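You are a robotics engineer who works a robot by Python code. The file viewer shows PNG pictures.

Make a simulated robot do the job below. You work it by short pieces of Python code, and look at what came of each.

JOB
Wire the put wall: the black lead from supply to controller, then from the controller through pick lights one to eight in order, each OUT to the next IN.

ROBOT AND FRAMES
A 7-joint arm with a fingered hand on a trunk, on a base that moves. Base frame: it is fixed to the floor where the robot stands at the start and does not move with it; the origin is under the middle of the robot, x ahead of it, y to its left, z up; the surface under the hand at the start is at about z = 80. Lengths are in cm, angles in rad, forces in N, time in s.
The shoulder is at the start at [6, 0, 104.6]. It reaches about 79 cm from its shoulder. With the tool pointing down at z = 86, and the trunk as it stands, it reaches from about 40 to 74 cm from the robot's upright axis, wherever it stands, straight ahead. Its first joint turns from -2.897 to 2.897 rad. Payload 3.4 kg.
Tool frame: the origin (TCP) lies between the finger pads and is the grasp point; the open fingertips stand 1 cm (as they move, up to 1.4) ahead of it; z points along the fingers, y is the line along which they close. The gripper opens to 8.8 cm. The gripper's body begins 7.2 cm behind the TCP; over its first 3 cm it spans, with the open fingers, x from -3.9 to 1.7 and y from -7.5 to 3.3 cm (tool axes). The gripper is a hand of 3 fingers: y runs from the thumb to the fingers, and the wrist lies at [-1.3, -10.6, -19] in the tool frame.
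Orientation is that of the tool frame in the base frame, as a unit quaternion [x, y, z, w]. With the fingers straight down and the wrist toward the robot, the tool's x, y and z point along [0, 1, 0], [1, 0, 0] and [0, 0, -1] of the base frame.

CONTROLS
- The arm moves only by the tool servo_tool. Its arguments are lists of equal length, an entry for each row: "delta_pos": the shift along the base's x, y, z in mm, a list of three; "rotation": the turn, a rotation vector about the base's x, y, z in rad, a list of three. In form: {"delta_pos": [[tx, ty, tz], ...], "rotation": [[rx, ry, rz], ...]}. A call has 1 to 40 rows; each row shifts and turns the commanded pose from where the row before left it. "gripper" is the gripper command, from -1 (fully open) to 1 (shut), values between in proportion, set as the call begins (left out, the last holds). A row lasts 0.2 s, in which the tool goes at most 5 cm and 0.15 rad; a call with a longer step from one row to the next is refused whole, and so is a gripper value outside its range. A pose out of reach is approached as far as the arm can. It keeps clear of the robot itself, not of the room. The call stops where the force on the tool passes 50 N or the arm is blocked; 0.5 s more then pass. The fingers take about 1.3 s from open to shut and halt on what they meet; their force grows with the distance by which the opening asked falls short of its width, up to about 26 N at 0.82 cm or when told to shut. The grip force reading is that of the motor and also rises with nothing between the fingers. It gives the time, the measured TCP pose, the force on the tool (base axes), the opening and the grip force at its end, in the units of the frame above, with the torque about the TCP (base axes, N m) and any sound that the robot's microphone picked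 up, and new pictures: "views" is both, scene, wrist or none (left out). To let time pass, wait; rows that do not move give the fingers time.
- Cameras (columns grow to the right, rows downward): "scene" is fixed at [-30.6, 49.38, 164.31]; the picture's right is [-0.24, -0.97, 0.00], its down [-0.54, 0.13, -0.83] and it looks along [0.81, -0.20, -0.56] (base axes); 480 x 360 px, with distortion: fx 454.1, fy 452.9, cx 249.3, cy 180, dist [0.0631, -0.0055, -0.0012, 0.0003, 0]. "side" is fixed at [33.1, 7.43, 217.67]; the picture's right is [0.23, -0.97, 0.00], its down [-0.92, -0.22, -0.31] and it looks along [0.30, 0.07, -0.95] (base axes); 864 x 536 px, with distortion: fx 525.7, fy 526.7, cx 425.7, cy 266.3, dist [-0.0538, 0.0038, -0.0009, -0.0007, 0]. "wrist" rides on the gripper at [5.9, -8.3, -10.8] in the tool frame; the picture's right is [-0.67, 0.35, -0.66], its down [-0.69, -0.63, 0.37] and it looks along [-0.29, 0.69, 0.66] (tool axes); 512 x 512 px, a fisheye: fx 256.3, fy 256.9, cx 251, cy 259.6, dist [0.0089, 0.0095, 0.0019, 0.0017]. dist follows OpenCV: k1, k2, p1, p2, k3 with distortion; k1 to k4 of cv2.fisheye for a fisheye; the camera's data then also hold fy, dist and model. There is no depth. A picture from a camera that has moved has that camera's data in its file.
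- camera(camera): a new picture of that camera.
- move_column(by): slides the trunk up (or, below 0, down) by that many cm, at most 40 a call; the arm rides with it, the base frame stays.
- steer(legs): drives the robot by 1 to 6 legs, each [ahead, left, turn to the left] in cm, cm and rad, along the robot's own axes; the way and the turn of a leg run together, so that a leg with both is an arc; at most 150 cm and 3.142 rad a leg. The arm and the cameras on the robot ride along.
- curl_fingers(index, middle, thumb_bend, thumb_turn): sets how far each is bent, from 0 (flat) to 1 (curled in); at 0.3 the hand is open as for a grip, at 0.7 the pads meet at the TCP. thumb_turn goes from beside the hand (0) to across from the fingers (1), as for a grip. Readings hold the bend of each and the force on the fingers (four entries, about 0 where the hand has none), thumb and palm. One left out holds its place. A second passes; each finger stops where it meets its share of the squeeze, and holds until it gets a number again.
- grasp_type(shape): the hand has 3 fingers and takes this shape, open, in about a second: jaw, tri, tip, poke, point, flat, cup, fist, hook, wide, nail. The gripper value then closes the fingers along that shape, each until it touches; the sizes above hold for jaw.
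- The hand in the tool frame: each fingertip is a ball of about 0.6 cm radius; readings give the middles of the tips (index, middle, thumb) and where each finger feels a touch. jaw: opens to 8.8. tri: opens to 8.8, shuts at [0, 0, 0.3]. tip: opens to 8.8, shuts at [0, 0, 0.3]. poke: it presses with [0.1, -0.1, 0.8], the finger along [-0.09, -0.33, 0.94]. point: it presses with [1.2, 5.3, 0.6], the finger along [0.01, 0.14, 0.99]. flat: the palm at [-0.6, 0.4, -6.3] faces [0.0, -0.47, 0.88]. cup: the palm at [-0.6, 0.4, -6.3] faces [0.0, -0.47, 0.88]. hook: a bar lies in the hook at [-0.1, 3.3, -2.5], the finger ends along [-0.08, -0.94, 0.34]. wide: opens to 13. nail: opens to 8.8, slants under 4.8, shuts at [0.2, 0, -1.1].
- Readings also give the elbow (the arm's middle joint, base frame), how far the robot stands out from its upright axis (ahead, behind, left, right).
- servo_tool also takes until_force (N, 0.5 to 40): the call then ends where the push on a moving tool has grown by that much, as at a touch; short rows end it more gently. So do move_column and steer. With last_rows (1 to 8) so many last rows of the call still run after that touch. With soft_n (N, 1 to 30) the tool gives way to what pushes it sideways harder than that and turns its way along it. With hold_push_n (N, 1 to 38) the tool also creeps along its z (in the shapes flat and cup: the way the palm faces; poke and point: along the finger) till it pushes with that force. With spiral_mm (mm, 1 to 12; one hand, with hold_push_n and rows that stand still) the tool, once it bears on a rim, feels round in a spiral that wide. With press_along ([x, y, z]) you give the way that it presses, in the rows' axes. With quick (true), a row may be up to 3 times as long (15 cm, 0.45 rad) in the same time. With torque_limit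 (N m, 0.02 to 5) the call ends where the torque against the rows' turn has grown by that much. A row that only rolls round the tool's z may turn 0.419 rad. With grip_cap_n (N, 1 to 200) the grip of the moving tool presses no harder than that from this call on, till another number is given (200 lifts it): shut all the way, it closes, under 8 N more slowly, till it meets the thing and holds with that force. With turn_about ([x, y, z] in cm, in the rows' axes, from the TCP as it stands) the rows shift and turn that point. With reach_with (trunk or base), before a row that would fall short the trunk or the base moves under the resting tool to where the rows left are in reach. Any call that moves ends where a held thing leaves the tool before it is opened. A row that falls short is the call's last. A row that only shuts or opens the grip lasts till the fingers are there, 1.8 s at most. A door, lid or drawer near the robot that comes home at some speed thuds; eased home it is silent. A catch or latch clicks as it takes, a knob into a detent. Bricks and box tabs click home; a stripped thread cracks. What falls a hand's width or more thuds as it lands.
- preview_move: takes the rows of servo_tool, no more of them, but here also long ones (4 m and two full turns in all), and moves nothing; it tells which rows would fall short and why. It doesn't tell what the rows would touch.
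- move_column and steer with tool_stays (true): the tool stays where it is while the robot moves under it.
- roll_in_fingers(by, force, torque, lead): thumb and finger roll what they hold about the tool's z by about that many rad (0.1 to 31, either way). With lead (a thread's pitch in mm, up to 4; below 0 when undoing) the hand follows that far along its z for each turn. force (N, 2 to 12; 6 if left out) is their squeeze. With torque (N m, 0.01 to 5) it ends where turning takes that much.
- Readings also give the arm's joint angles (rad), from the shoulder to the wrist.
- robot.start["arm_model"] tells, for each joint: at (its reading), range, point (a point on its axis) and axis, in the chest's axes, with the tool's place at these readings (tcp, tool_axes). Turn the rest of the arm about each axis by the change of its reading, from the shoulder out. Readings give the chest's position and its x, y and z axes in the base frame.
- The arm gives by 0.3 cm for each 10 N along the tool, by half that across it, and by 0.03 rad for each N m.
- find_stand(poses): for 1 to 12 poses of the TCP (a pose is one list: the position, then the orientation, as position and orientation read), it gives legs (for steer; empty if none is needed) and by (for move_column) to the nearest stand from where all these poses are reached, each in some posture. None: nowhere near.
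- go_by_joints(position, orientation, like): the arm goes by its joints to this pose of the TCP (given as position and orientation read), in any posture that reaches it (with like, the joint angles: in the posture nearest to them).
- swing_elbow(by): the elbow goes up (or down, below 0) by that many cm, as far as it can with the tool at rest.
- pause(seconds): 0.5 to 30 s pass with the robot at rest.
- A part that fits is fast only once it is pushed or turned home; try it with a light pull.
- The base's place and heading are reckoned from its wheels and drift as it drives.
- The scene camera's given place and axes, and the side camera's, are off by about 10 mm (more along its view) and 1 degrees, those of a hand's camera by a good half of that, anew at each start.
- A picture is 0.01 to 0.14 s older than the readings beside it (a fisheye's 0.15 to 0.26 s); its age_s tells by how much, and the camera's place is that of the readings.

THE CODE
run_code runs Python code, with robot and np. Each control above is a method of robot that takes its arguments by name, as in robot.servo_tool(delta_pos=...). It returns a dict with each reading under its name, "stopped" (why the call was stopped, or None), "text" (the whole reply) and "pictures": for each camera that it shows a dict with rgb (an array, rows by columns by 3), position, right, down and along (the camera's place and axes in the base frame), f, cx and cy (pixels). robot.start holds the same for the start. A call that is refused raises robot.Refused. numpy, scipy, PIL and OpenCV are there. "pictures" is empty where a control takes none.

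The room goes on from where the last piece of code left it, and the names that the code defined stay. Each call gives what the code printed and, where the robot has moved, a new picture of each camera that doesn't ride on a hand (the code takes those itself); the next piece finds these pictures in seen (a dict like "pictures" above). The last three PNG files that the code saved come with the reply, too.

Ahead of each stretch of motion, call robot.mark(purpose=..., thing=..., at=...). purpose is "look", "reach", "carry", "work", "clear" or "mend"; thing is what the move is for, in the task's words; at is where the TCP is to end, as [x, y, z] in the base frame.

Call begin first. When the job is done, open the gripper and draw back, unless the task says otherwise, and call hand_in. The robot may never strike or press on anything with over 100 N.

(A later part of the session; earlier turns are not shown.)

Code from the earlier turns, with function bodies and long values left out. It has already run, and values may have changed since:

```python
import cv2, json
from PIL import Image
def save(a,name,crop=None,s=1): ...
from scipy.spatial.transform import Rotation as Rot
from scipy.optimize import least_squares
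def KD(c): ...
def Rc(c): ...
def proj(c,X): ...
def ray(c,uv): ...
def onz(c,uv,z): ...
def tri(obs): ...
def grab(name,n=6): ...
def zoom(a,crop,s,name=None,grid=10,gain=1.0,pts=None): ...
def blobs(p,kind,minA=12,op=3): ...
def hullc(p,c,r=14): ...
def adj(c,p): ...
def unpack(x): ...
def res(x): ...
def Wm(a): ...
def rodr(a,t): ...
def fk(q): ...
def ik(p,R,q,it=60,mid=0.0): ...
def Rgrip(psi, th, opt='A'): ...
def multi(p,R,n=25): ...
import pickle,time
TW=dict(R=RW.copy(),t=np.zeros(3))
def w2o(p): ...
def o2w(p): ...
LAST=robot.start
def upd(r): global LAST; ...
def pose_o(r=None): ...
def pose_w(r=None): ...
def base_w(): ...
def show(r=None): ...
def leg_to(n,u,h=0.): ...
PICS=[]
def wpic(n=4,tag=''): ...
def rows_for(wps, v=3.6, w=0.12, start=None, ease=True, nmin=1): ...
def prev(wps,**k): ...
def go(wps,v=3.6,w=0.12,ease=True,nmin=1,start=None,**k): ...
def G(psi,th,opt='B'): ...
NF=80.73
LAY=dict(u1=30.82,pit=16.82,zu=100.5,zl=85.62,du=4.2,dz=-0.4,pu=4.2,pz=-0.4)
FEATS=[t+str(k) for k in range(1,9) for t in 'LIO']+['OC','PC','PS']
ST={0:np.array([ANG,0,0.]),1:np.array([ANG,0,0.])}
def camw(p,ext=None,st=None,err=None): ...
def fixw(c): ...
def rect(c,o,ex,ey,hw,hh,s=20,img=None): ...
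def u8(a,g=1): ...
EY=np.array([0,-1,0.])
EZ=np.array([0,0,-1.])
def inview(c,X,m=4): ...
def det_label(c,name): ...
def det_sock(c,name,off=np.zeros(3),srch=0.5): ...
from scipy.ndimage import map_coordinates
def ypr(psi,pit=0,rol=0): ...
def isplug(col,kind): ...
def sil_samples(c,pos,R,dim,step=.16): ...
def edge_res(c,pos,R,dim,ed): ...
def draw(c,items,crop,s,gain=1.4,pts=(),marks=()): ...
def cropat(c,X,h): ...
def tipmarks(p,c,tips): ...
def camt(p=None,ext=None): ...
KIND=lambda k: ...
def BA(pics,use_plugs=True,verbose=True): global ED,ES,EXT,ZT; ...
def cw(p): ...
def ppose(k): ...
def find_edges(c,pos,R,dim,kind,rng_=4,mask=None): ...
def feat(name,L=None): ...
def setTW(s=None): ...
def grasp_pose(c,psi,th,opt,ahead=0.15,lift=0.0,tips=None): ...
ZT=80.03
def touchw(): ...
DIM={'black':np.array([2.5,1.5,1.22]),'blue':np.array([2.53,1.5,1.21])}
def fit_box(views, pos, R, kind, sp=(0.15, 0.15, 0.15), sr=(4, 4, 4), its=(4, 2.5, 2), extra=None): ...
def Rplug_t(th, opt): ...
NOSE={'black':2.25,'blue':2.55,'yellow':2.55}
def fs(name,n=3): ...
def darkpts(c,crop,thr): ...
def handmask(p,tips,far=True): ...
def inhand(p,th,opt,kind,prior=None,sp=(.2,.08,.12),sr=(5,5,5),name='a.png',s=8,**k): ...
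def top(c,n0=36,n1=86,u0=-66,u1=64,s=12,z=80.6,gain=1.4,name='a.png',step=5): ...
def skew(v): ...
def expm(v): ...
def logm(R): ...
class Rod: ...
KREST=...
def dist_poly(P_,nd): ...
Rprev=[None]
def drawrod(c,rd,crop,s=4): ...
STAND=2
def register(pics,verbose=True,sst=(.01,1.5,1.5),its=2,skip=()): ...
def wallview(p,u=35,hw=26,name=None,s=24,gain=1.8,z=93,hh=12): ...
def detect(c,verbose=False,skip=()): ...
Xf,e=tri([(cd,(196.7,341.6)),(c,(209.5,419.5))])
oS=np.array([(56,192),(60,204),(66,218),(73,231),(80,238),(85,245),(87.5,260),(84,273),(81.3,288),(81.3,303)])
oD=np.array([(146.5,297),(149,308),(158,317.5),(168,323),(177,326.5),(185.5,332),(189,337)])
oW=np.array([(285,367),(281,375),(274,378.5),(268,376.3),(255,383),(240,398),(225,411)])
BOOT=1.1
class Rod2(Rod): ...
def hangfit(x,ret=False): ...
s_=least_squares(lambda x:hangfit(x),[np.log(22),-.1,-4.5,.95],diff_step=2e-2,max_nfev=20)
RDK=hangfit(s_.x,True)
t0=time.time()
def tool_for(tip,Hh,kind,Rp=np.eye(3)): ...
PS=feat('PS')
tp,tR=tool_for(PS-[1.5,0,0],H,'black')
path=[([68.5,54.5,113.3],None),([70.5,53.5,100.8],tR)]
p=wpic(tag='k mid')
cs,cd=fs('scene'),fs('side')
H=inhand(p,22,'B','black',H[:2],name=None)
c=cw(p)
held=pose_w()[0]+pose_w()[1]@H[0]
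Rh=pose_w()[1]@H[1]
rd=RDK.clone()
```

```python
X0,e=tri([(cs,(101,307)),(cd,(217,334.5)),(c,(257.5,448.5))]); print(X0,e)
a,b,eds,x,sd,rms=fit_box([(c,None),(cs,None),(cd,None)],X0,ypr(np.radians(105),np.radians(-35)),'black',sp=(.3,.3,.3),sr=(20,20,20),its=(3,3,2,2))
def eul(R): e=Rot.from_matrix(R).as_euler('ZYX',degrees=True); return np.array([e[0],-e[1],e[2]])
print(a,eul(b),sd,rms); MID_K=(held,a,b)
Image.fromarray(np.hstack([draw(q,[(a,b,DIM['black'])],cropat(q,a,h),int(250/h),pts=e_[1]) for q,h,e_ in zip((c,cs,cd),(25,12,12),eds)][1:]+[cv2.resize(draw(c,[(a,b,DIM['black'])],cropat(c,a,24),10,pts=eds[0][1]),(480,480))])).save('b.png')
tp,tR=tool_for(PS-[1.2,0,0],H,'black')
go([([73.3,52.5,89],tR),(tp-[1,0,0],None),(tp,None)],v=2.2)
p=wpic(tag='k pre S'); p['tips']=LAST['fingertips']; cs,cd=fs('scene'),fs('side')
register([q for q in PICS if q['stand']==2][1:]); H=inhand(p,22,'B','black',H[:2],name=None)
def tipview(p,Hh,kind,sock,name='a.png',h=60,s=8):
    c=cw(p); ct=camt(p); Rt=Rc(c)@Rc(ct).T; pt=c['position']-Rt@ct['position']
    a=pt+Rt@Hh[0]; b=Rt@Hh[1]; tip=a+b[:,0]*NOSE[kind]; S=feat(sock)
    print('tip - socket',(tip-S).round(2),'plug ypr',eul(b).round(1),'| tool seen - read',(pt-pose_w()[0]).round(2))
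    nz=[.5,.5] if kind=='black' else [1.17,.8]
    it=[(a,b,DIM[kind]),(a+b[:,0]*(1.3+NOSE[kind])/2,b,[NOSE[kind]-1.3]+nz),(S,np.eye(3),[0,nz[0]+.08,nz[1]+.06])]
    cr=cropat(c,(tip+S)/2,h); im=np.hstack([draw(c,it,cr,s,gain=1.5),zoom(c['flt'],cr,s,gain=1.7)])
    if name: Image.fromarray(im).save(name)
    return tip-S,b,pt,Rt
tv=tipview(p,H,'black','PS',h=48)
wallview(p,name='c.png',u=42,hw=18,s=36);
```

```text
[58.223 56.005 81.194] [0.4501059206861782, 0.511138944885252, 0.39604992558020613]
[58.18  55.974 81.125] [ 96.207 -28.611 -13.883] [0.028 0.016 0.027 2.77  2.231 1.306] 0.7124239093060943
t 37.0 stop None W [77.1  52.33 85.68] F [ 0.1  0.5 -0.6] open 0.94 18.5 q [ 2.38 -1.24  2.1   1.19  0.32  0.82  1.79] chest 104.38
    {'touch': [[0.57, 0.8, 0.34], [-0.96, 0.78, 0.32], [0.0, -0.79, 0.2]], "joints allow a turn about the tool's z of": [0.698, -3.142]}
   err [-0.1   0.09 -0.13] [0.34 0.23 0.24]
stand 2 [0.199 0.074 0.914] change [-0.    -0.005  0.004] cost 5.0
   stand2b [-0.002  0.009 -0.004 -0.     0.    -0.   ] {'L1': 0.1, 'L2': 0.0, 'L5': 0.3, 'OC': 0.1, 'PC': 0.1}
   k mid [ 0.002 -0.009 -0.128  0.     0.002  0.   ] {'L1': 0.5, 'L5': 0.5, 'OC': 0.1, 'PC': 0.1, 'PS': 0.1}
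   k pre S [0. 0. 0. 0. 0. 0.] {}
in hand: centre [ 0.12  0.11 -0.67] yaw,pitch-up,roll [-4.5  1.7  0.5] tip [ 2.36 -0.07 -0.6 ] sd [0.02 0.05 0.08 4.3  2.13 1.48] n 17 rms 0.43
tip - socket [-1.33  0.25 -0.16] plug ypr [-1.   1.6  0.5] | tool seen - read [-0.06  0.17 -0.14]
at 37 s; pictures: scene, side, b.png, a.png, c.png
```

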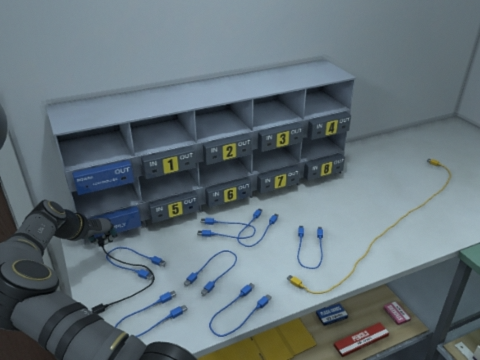

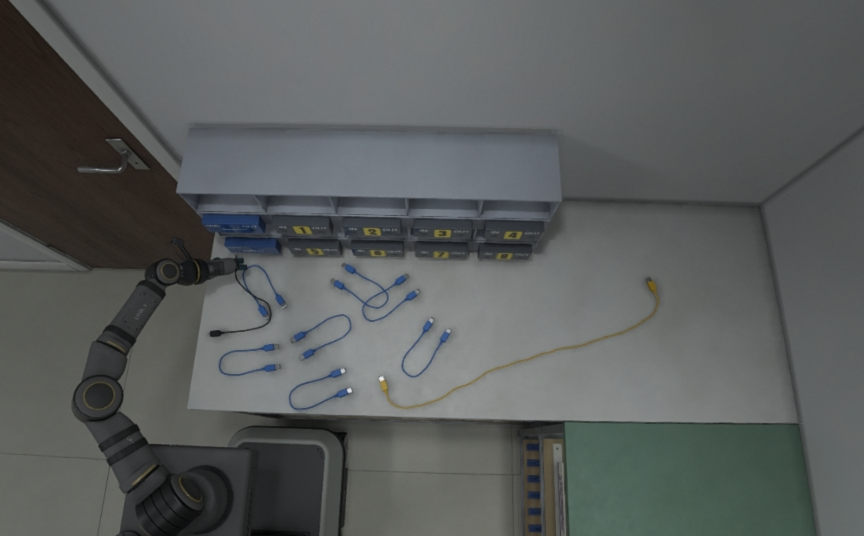

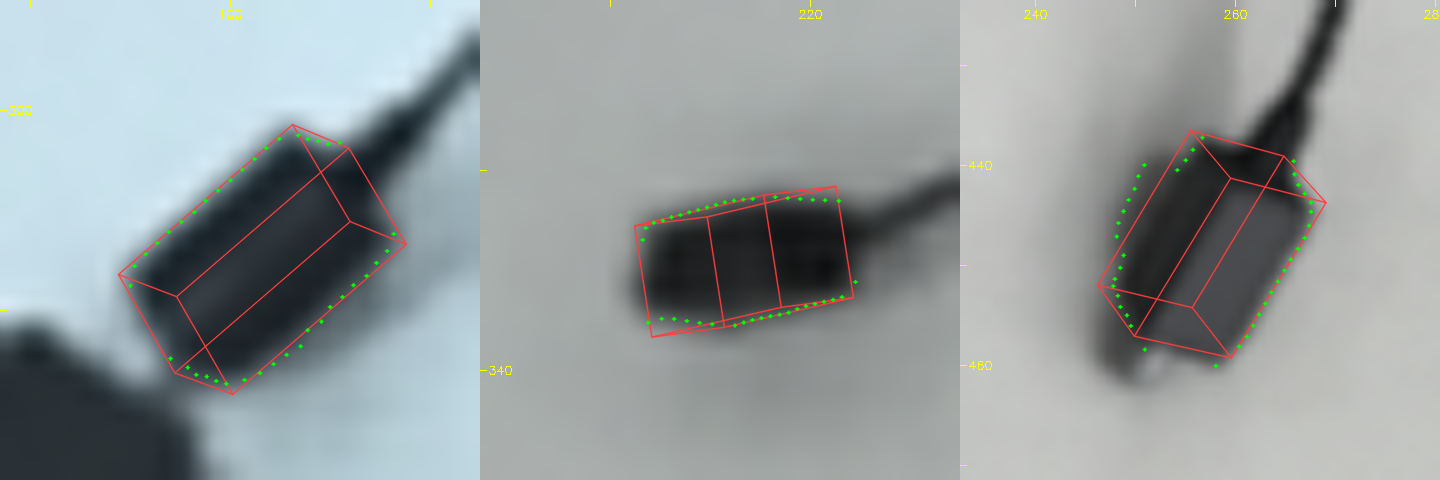

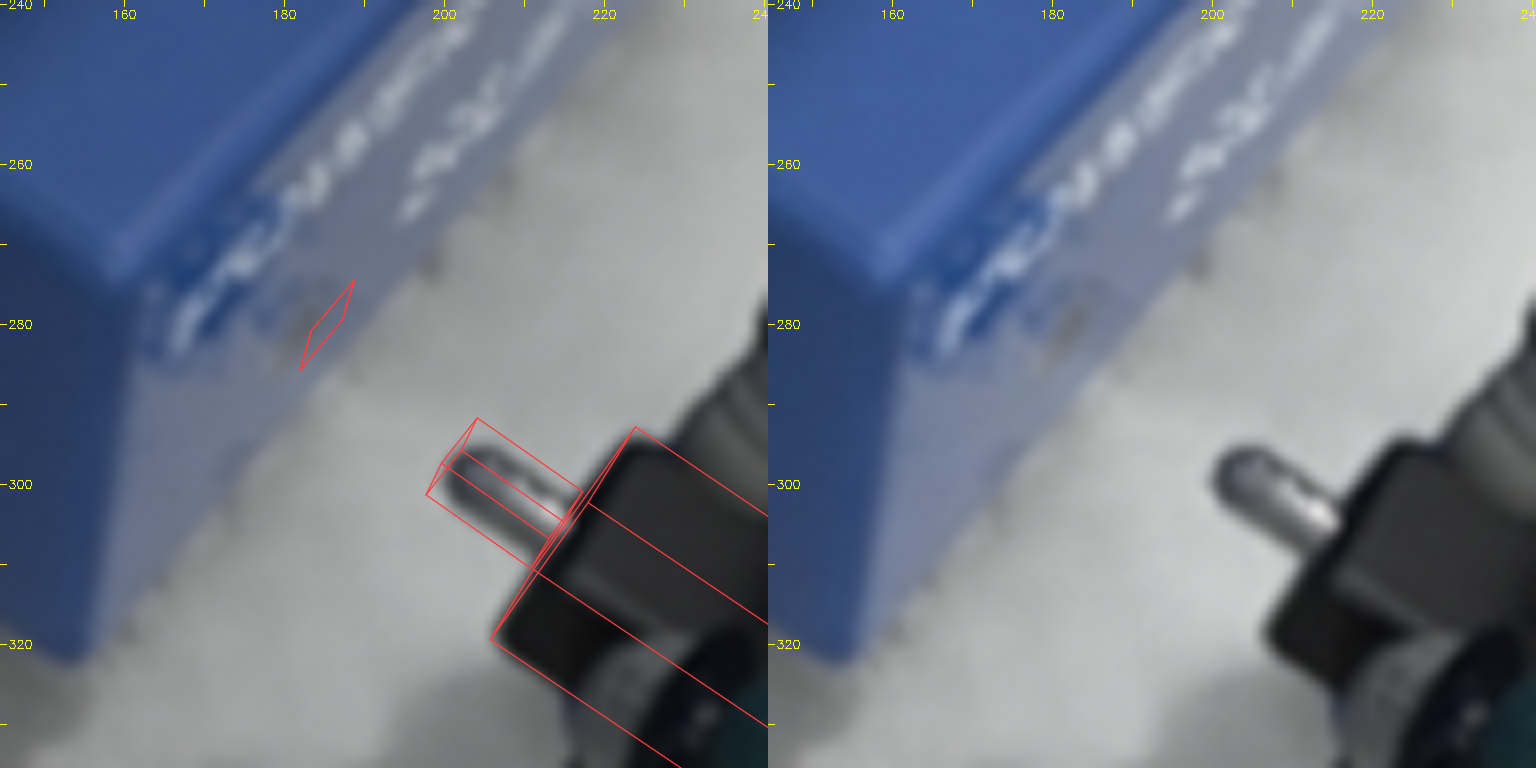

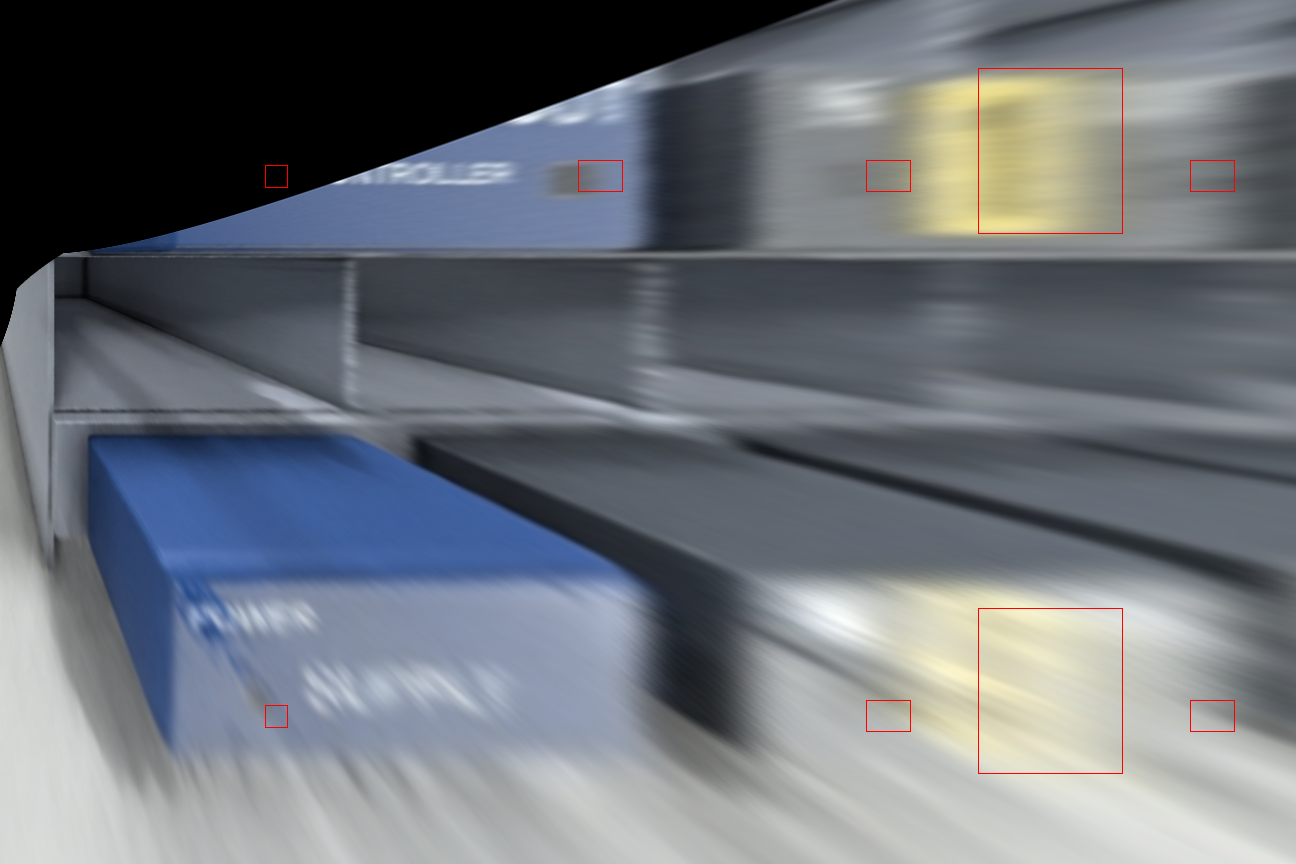

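```python
# face templates for matching lettering and sockets at flat angles
pm=[q for q in PICS if q['tag']=='k mid'][0]; pw=[q for q in PICS if q['tag']=='way1'][0]
TS=30
def facec(k): return feat('I'+k)*.5+feat('O'+k)*.5+[0,0,.7] if k not in 'CS' else feat('P'+k)+[0,-4.5,.71]
TPL={'C':rect(cw(pm),facec('C'),EY,EZ,7.5,3.5,TS)[0],'G':rect(cw(pw),facec('3'),EY,EZ,7.5,3.5,TS)[0],'G4':rect(cw(pw),facec('4'),EY,EZ,7.5,3.5,TS)[0]}
Image.fromarray(np.vstack([zoom(TPL[k],(0,0,450,210),2,gain=1.8,grid=15) for k in TPL])).save('a.png')
```

```text
at 37 s; pictures: a.png
```

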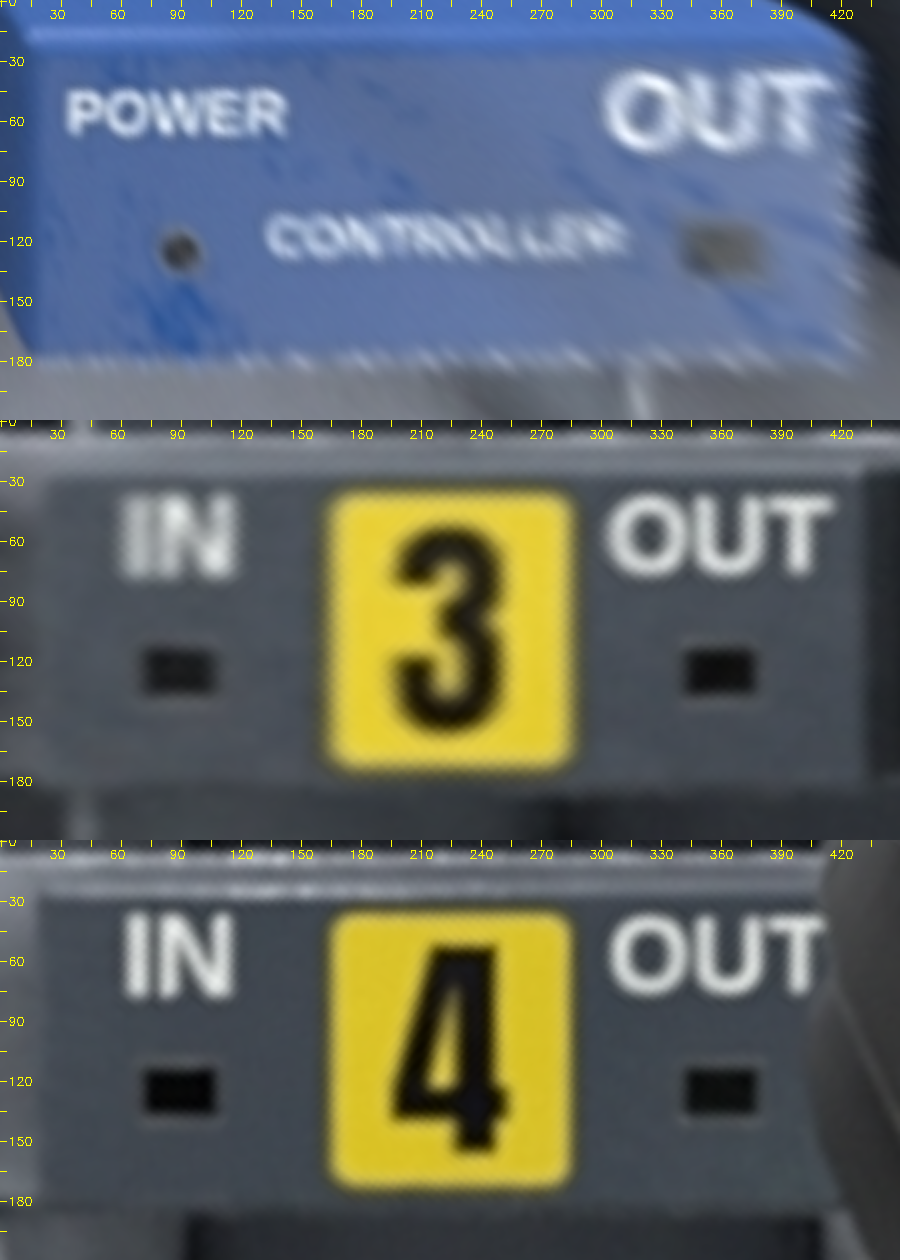

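```python
def synth_face():
    xs=(np.arange(450)+.5)/TS-7.5; ys=(np.arange(210)+.5)/TS-3.5; X,Y=np.meshgrid(xs,ys)
    def white(T,lo,hi): return np.clip((T[...,0]-lo)/(hi-lo),0,1).astype(np.float32)
    g3,g4=TPL['G'],TPL['G4']
    tin=white(g4,np.median(g4[90:105,60:120,0]),np.percentile(g4[40:78,60:120,0],90)); tout=white(g3,np.median(g3[90:105,300:400,0]),np.percentile(g3[40:78,300:410,0],90))
    c_=TPL['C']; tc=white(c_,np.median(c_[75:100,60:280,0])+4,np.percentile(c_[45:68,35:140,0],92))
    box=lambda x0,x1,y0,y1:((X>x0)&(X<x1)&(Y>y0)&(Y<y1))
    P_={}
    P_['i']=(tin*box(-5.7,-3.3,-2.4,-.7),box(-6.2,-2.7,-2.5,-.2),(-4.5,-1.55),'w')
    P_['o']=(tout*box(2.4,6.5,-2.4,-.7),box(2.3,6.7,-2.5,-.2),(4.5,-1.55),'w')
    P_['p']=(tc*box(-6.5,-2.6,-2.15,-1.1),box(-6.7,-2.1,-2.45,-.7),(-4.5,-1.6),'w')
    P_['c']=(tc*box(-3.2,3.1,0,.9),box(-3.6,3.5,-.5,1.4),(0,.45),'w')
    P_['I']=(box(-5.1,-3.9,.3,1.1).astype(np.float32),box(-5.8,-3.2,-.3,1.7),(-4.5,.7),'d')
    P_['O']=(box(3.9,5.1,.3,1.1).astype(np.float32),box(3.4,5.8,-.3,1.7),(4.5,.7),'d')
    P_['P']=((np.hypot(X+4.5,Y-.7)<.29).astype(np.float32),box(-5.3,-3.7,-.1,1.5),(-4.5,.7),'d')
    rr=np.hypot(np.maximum(abs(X)-1.65,0),np.maximum(abs(Y)-1.95,0))<.35
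    P_['L']=(rr.astype(np.float32),box(-2.6,2.6,-2.55,2.55)&~box(-1.35,1.35,-1.9,1.9),(0,0),'y')
    return P_
PAT=synth_face()
def modc(k): 
    u=LAY['u1']+17.0 if k in 'CS' else LAY['u1']-17.0*((int(k)-1)%4)
    return np.array([NF,u,LAY['zu']-(15 if k in 'S5678' else 0)])
def patX(nm): x,y=PAT[nm[0]][2]; return modc(nm[1])+x*EY+y*EZ
PATS=[t+k for k in '12345678' for t in 'LioIO']+['pC','cC','oC','PC','OC','pS','PS']
def match(c,nm,srch=4.,occl=None):
    T,M,(cx_,cy_),typ=PAT[nm[0]]; o=modc(nm[1]); X0=patX(nm)
    d_=X0-c['position']; D=np.linalg.norm(d_); ppc=c['f']/D*abs(d_[0])/D
    if ppc<(0.9 if typ=='y' else 1.5) or not inview(c,X0,5)[0]: return None
    ys,xs=np.nonzero(M); x0,x1,y0,y1=xs.min()/TS-7.5,xs.max()/TS-7.5,ys.min()/TS-3.5,ys.max()/TS-3.5
    cor=np.array([o+x*EY+y*EZ for x in(x0,(x0+x1)/2,x1) for y in(y0,y1)])
    if not inview(c,cor,1).all(): return None
    uv=proj(c,cor); a0,b0=np.floor(uv.min(0)).astype(int)-4; a1,b1=np.ceil(uv.max(0)).astype(int)+5
    ss=3; U,V=np.meshgrid(a0+(np.arange((a1-a0)*ss)+.5)/ss-.5,b0+(np.arange((b1-b0)*ss)+.5)/ss-.5)
    d=ray(c,np.c_[U.ravel(),V.ravel()]); t=(NF-c['position'][0])/np.where(d[:,0]>1e-3,d[:,0],1e-3); W_=c['position']+d*t[:,None]-o
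    mx=((W_@EY+7.5)*TS-.5).reshape(U.shape).astype(np.float32); my=((W_@EZ+3.5)*TS-.5).reshape(U.shape).astype(np.float32)
    Tb=cv2.GaussianBlur(T,(0,0),max(.3,TS/(ppc*ss)*.15))
    ti=cv2.GaussianBlur(cv2.remap(Tb,mx,my,cv2.INTER_LINEAR),(0,0),.8*ss)[1::3,1::3]; mi=cv2.remap(M.astype(np.float32),mx,my,cv2.INTER_LINEAR)[1::3,1::3]>.5
    if mi.sum()<12: return None
    if typ=='d' and mi.sum()<60: mi=cv2.dilate(mi.astype(np.uint8),np.ones((2,2),np.uint8))>0
    a=c['flt']; key='_'+typ+('b' if nm[1] in 'CS' else '')
    if key not in c: c[key]={'w':a[...,0] if nm[1] in 'CS' else a.mean(2),'d':-a[...,2] if nm[1] in 'CS' else -a.mean(2),'y':(a[...,0]+a[...,1])/2-a[...,2]}[typ].astype(np.float32)
    im=c[key]; uu=U[1::3,1::3][mi]; vv=V[1::3,1::3][mi]; tv=ti[mi]
    A=np.c_[np.ones(len(uu)),uu-uu.mean(),vv-vv.mean()]; Q,_=np.linalg.qr(A); pr=lambda z:z-(z@Q)@Q.T
    tv=pr(tv); nt=np.linalg.norm(tv)
    if nt<1e-3: return None
    def ncc(sh):
        sh=np.atleast_2d(sh); z=pr(map_coordinates(im,[vv[None]+sh[:,1:2],uu[None]+sh[:,0:1]],order=1,mode='nearest')); return z@tv/(np.linalg.norm(z,axis=1)*nt+1e-6),z@tv/nt**2
    best=np.zeros(2)
    for rg,st in ((srch,1.),(1,.25),(.25,.0625)):
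        g=np.arange(-rg,rg+1e-6,st); sh=best+np.array(np.meshgrid(g,g)).reshape(2,-1).T; v,amp=ncc(sh); j=np.argmax(v); best=sh[j]
    gy,gx=np.gradient(ti); Gm=np.c_[gx[mi],gy[mi]]; I=Gm.T@Gm; I/=np.linalg.eigvalsh(I).max()
    w,Vv=np.linalg.eigh(I); Wh=(Vv*np.sqrt(np.maximum(w,.01))).T
    return proj(c,X0)[0]+best,Wh,float(v[j]),float(amp[j]),best
def detect2(c,srch=4,verbose=False,skip=(),thr=.8):
    out={}
    for nm in PATS:
        if nm in skip: continue
        m=match(c,nm,srch)
        if m is None: continue
        ok=m[2]>thr and m[3]>8 and np.abs(m[4]).max()<srch+.6
        if verbose: print(nm,m[4].round(2),round(m[2],2),round(m[3]),ok)
        if ok: out[nm]=(m[0],m[1]/(.15+1.2*(1-m[2])))
    return out
def res2(c,o):
    if not o: return np.zeros(0)
    uv=proj(c,[patX(k) for k in o]); return np.concatenate([W_@(q-v) for q,(v,W_) in zip(uv,o.values())])
def register(pics,verbose=True,sst=(.01,1.5,1.5),srch=(5,2),skip=(),new=1,st0=None):
    s_=pics[0]['stand']; st0=ST[s_].copy() if st0 is None else st0
    for p in pics: p.setdefault('err',np.zeros(6)); p.setdefault('ed',{})
    for rg in srch:
        for i,p in enumerate(pics):
            if i>=len(pics)-new or 'o2' not in p: p['o2']=detect2(cw(p),rg,skip=skip)
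        def f(x):
            r=[(x[:3]-st0)/sst]
            for i,p in enumerate(pics):
                e=x[3+6*i:9+6*i]; q=res2(camw(p,st=x[:3],err=e),p['o2']); r+=[e[:3]/.08,e[3:]/.003,np.sign(q)*np.sqrt(4*np.log1p(q*q/4))]
            return np.concatenate(r)
        s=least_squares(f,np.r_[ST[s_],np.concatenate([p['err'] for p in pics])],x_scale='jac')
        ST[s_]=s.x[:3]
        for i,p in enumerate(pics): p['err']=s.x[3+6*i:9+6*i]
    if s_==STAND: setTW()
    sd=np.sqrt(np.diag(np.linalg.inv(s.jac.T@s.jac)))
    if verbose:
        print('stand',s_,ST[s_],'change',ST[s_]-st0,'sd',sd[:3],'cost',round(s.cost,1))
        for p in pics[-max(new,1):]: print('  ',p['tag'],p['err'],{k:round(float(np.linalg.norm(proj(cw(p),patX(k))[0]-v[0])),1) for k,v in p['o2'].items()})
t0=time.time(); detect2(cw(PICS[-1]),5,True); print(time.time()-t0)
S2=[q for q in PICS if q['stand']==2][1:]
register(S2,new=3)
tv=tipview(PICS[-1],H,'black','PS',h=48); wallview(PICS[-1],name='c.png',u=42,hw=18,s=36);
```

```text
OC [-2.12 -1.  ] 0.97 31 True
pS [-5.    1.62] 0.75 39 False
PS [-3.    0.44] 0.89 23 True
0.17588400840759277
stand 2 [0.202 0.228 0.831] change [ 0.002  0.154 -0.083] sd [0.002 0.147 0.13 ] cost 11.9
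   stand2b [0.034 0.026 0.016 0.001 0.001 0.001] {'L1': 0.1, 'i1': 0.3, 'o1': 0.2, 'I1': 0.3, 'O1': 0.2, 'L2': 0.0, 'L5': 0.1, 'i5': 0.1, 'L6': 0.2, 'pC': 0.2, 'cC': 0.1, 'oC': 0.2, 'PC': 0.1, 'OC': 0.1, 'pS': 0.3, 'PS': 0.0}
   k mid [ 0.035  0.009 -0.107  0.002  0.002  0.   ] {'L1': 0.0, 'i1': 0.4, 'o1': 0.4, 'I1': 0.4, 'O1': 1.1, 'L2': 0.1, 'L5': 0.0, 'i5': 0.3, 'pC': 0.2, 'cC': 0.4, 'oC': 0.3, 'PC': 0.1, 'OC': 0.2, 'pS': 0.4, 'PS': 0.2}
   k pre S [-0.069 -0.035  0.005 -0.001  0.002 -0.001] {'OC': 0.0, 'PS': 0.2}
tip - socket [-1.45  0.15 -0.15] plug ypr [-1.2  1.5  0.5] | tool seen - read [-0.15  0.12 -0.13]
at 37 s; pictures: a.png, c.png
```

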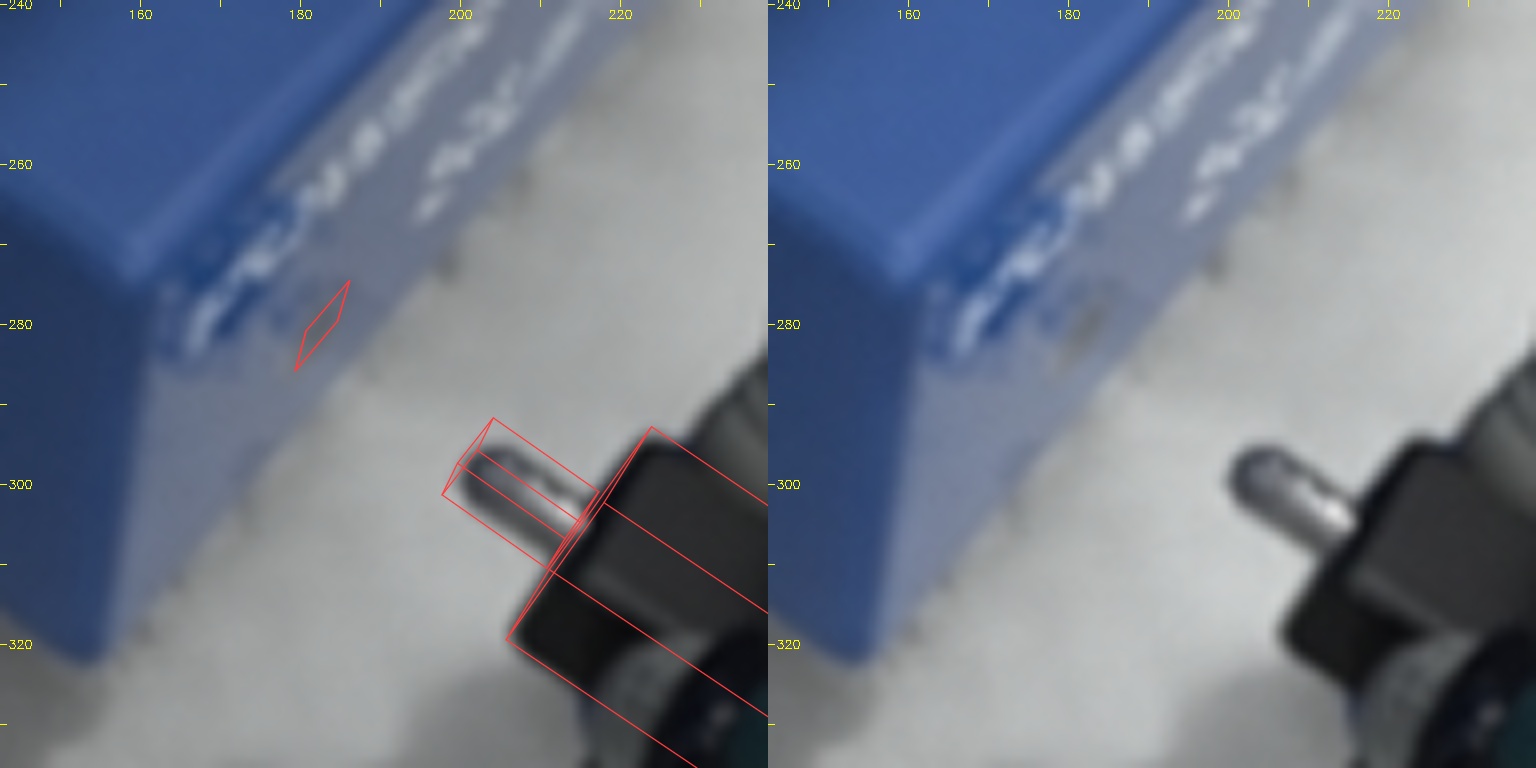

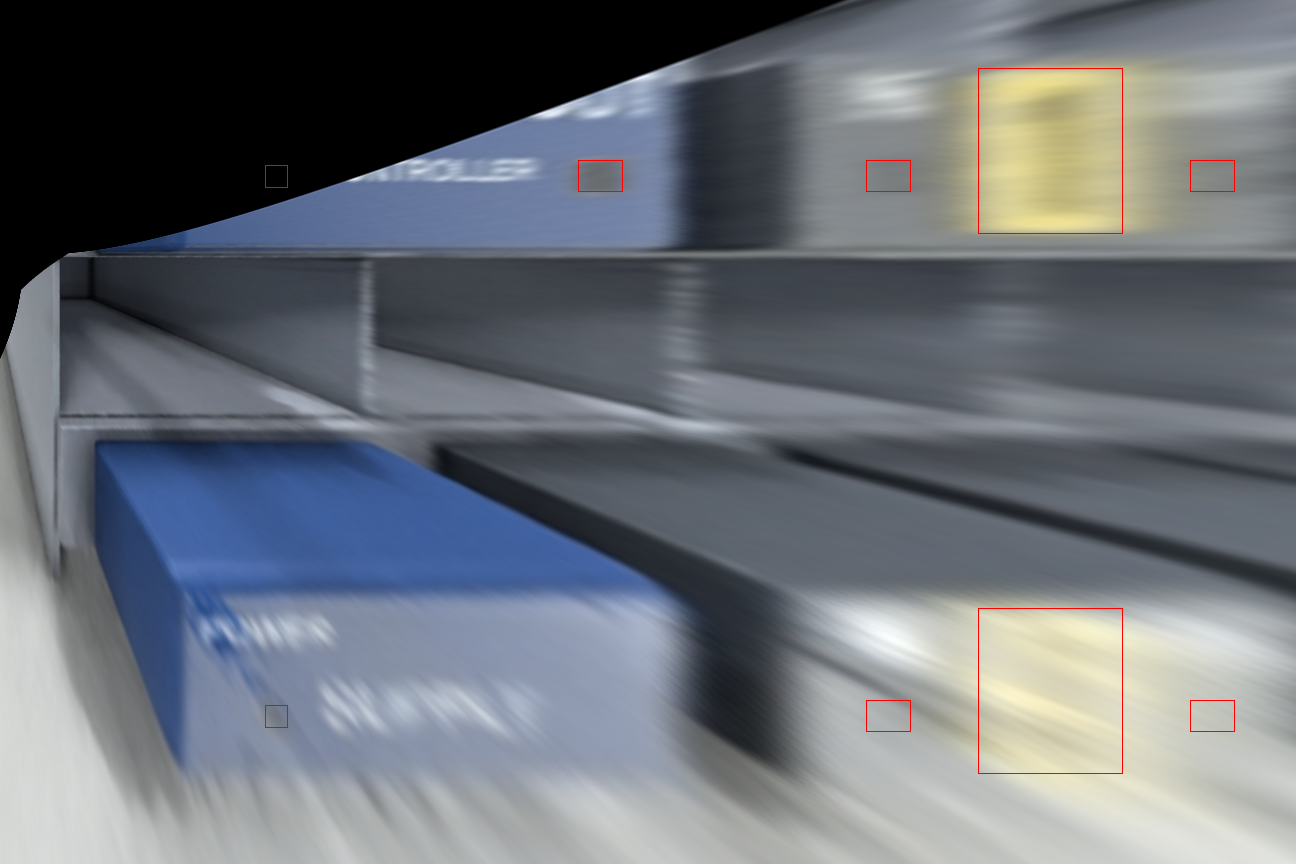

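```python
def rel(rowsw,rots=None,**k):
    dp=(np.array(rowsw,float).reshape(-1,3)@TW['R'].T*10); dr=np.zeros_like(dp) if rots is None else np.array(rots,float).reshape(-1,3)@TW['R'].T
    r=upd(robot.servo_tool(delta_pos=dp.tolist(),rotation=dr.tolist(),**k)); show(); return r
robot.mark(purpose='work',thing='black lead into supply',at=w2o(pose_w()[0]+[2.4,-.13,.17]).tolist())
P0=pose_w()[0].copy()
r=rel([[.5,-.13,.17],[.45,0,0],[.2,0,0]]+[[.1,0,0]]*15,until_force=5)
print('moved',pose_w()[0]-P0, r['moment'],r['finger forces'])
p=wpic(tag='k push S'); p['tips']=LAST['fingertips']; register([q for q in PICS if q['stand']==2][1:]); H2=inhand(p,22,'B','black',H[:2],name=None)
tv=tipview(p,H2,'black','PS',h=48)
```

```text
t 39.8 stop stopped in row 11: the force on the tool changed by as much as was asked; the commanded pose now lies on the row's line, as far along as the tool got W [79.03 52.21 85.67] F [-0.9  0.3 -0.2] open 0.9 26.4 q [ 2.45 -1.28  2.11  1.06  0.33  0.88  1.79] chest 104.38
    {'touch': [[0.37, 0.82, 0.21], [-1.16, 0.78, 0.43], [-0.04, -0.95, 0.25]], "joints allow a turn about the tool's z of": [0.349, -2.967], 'stopped in row 11': "the force on the tool changed by as much as was asked; the commanded pose now lies on the row's line, as far along as the tool got"}
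moved [ 1.955 -0.073 -0.01 ] [-0.03, -0.01, 0.02] [15.0, 8.2, 0.1, 0.1, 23.6, 0.0]
stand 2 [0.202 0.236 0.824] change [ 0.     0.008 -0.007] sd [0.002 0.147 0.13 ] cost 11.9
   k push S [0. 0. 0. 0. 0. 0.] {}
in hand: centre [-0.02  0.14 -0.7 ] yaw,pitch-up,roll [-1.8 -0.  -0.6] tip [ 2.23  0.07 -0.7 ] sd [0.02 0.05 0.08 4.1  2.05 1.4 ] n 17 rms 0.35
tip - socket [0.31 0.1  0.09] plug ypr [ 1.7  0.1 -0.6] | tool seen - read [-0.22  0.01  0.21]
at 40 s; pictures: scene, side, a.png
```

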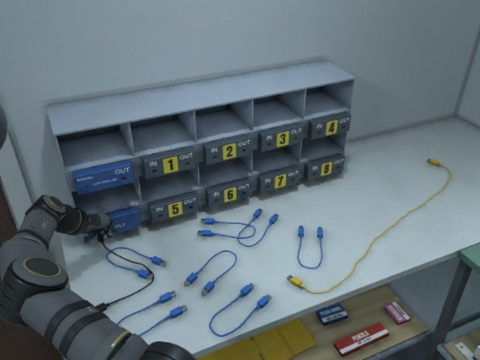

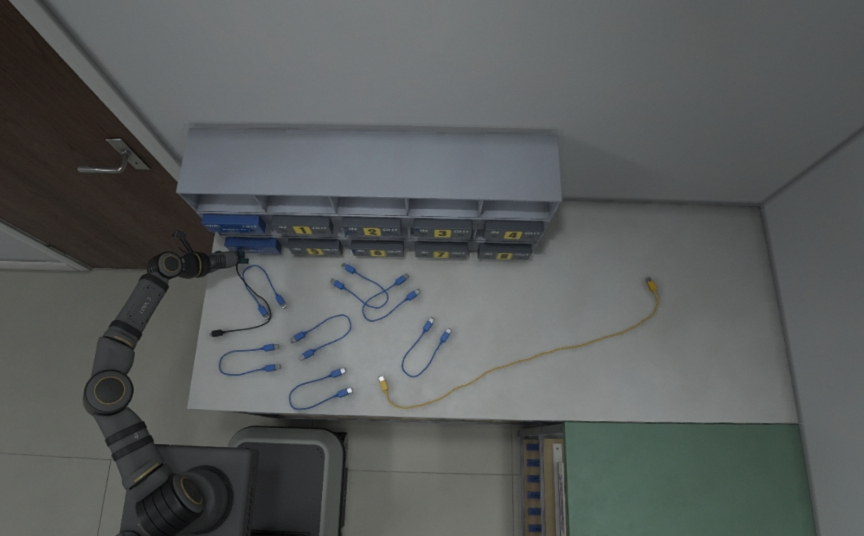

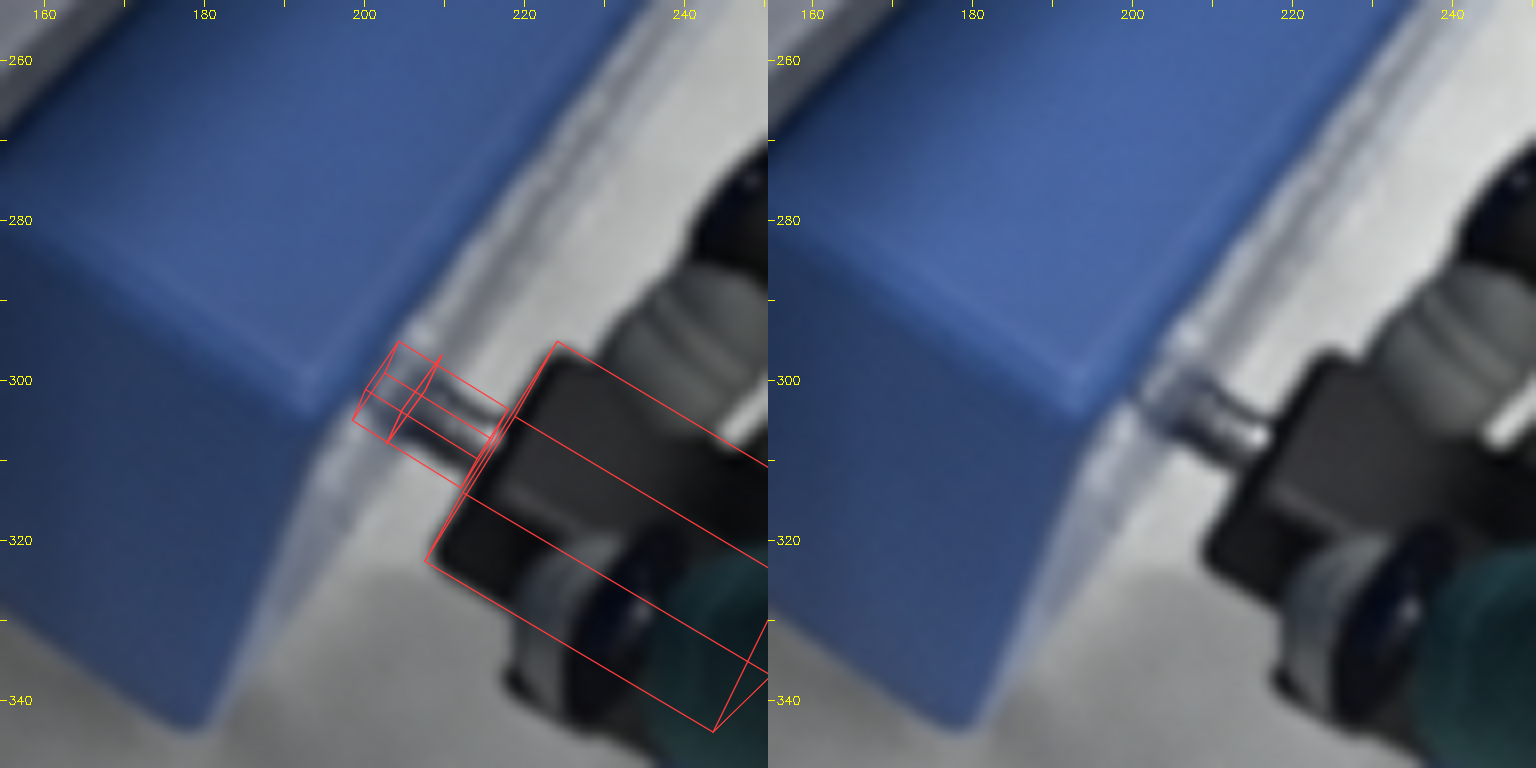

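```python
P0=pose_w()[0].copy()
r=rel([[.1,0,0]]*14,until_force=14)
print('moved',pose_w()[0]-P0, r['moment'],r['finger forces']); print(r['text'])
p=wpic(tag='k push S2'); p['tips']=LAST['fingertips']; p['err']=np.zeros(6); p['o2']={}; H2=inhand(p,22,'B','black',H2[:2],name=None)
tv=tipview(p,H2,'black','PS',h=48)
```

```text
t 42.3 stop stopped in row 10: the force on the tool changed by as much as was asked; the commanded pose now lies on the row's line, as far along as the tool got W [79.15 52.25 86.03] F [-4.7  2.3  3.9] open 0.71 26.5 q [ 2.46 -1.3   2.1   1.02  0.33  0.9   1.8 ] chest 104.44
    {'touch': [[1.03, 0.77, 0.84], [-1.03, 0.88, 0.24], [-0.17, -0.72, 0.22]], "joints allow a turn about the tool's z of": [0.349, -2.793], 'stopped in row 10': "the force on the tool changed by as much as was asked; the commanded pose now lies on the row's line, as far along as the tool got"}
moved [0.122 0.047 0.36 ] [0.05, -0.05, 0.04] [17.2, 10.1, 0.1, 0.0, 26.0, 0.1]
t: 42.3
position: [67.32, 67.87, 86.03]
orientation: [0.973, 0.126, 0.19, -0.025]
contact_force: [-5.1, 1.3, 3.9]
moment: [0.05, -0.05, 0.04]
opening: 0.71
finger_force: 26.5
shape: jaw
bend: [0.69, 0.65, 0.66, 1.0]
finger forces: [17.2, 10.1, 0.1, 0.0, 26.0, 0.1]
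fingertips: [[1.01, 0.81, 0.15], [-1.16, 1.08, 0.39], [-0.2, -0.99, 0.23]]
touch: [[1.03, 0.77, 0.84], [-1.03, 0.88, 0.24], [-0.17, -0.72, 0.22]]
joint angles: [2.463, -1.295, 2.103, 1.021, 0.33, 0.902, 1.798]
elbow: [26.32, 72.62, 110.02]
joints allow a turn about the tool's z of: [0.349, -2.793]
trunk travel left (down, up): [-51.9, 7.1]
robot x, y, heading: [1.62, 53.54, 0.206]
stands out: [68.8, 27.0, 28.0, 27.0]
chest position: [2.01, 53.25, 104.44]
chest axes: [[0.9791, 0.2033, 0.0008], [-0.2033, 0.9791, -0.0011], [-0.001, 0.0009, 1.0]]
stopped in row 10: the force on the tool changed by as much as was asked; the commanded pose now lies on the row's line, as far along as the tool got
in hand: centre [-0.34  0.17 -0.76] yaw,pitch-up,roll [-3.5 -1.7 -2.6] tip [ 1.91  0.04 -0.82] sd [0.03 0.05 0.09 4.27 2.18 1.89] n 17 rms 0.59
tip - socket [0.19 0.01 0.05] plug ypr [-0.2 -1.6 -2.7] | tool seen - read [-0.14 -0.06 -0.07]
at 42 s; pictures: scene, side, a.png
```

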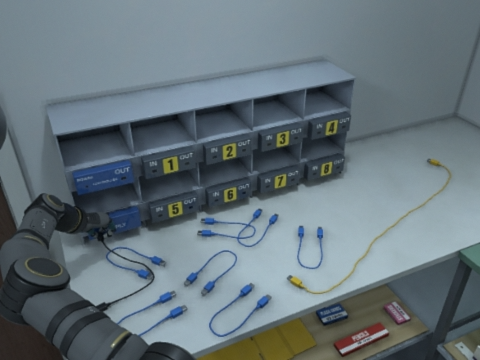

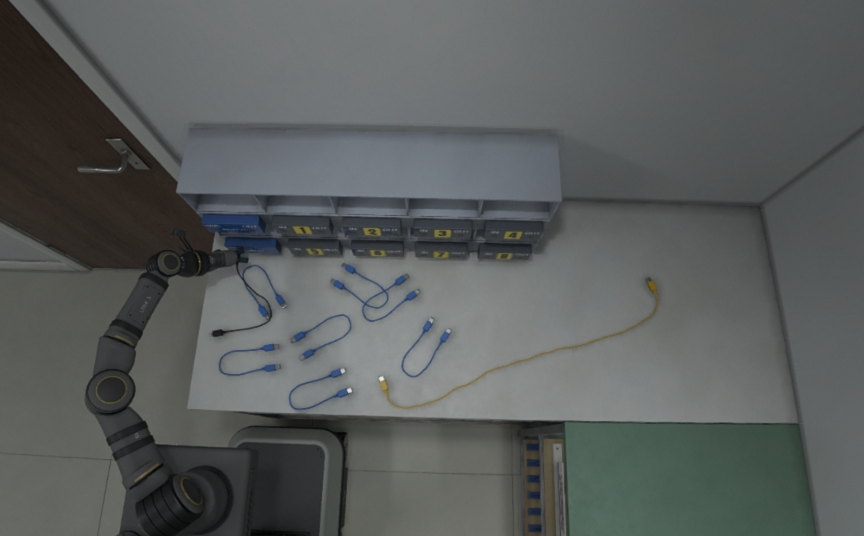

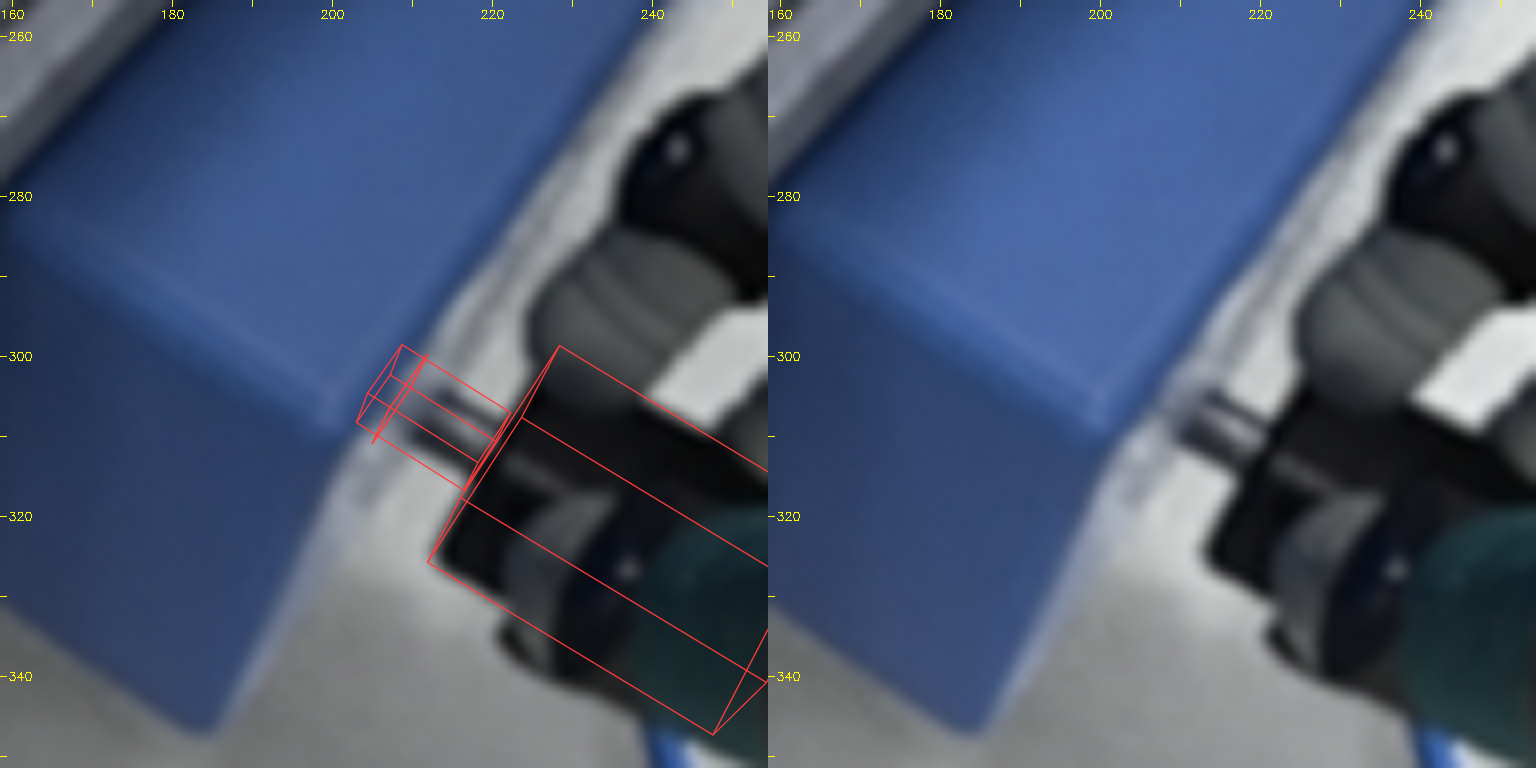

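```python
cs,cd=fs('scene',6),fs('side',6); p=wpic(10,tag='k push S2b'); p['tips']=LAST['fingertips']
a=zoom(cs['flt'],(70,200,130,260),12,gain=1.8); b=zoom(cd['flt'],(210,230,270,290),12,gain=1.8)
Image.fromarray(np.hstack([a,b])).save('a.png')
q=[x for x in PICS if x['tag']=='k push S'][0]
Image.fromarray(np.hstack([zoom(x['flt'],(185,270,285,360),8,gain=2.2) for x in (q,p)])).save('b.png')
zoom(p['flt'],(0,0,512,512),2,'c.png',gain=1.3,grid=20)
```

```text
at 42 s; pictures: a.png, b.png, c.png
```

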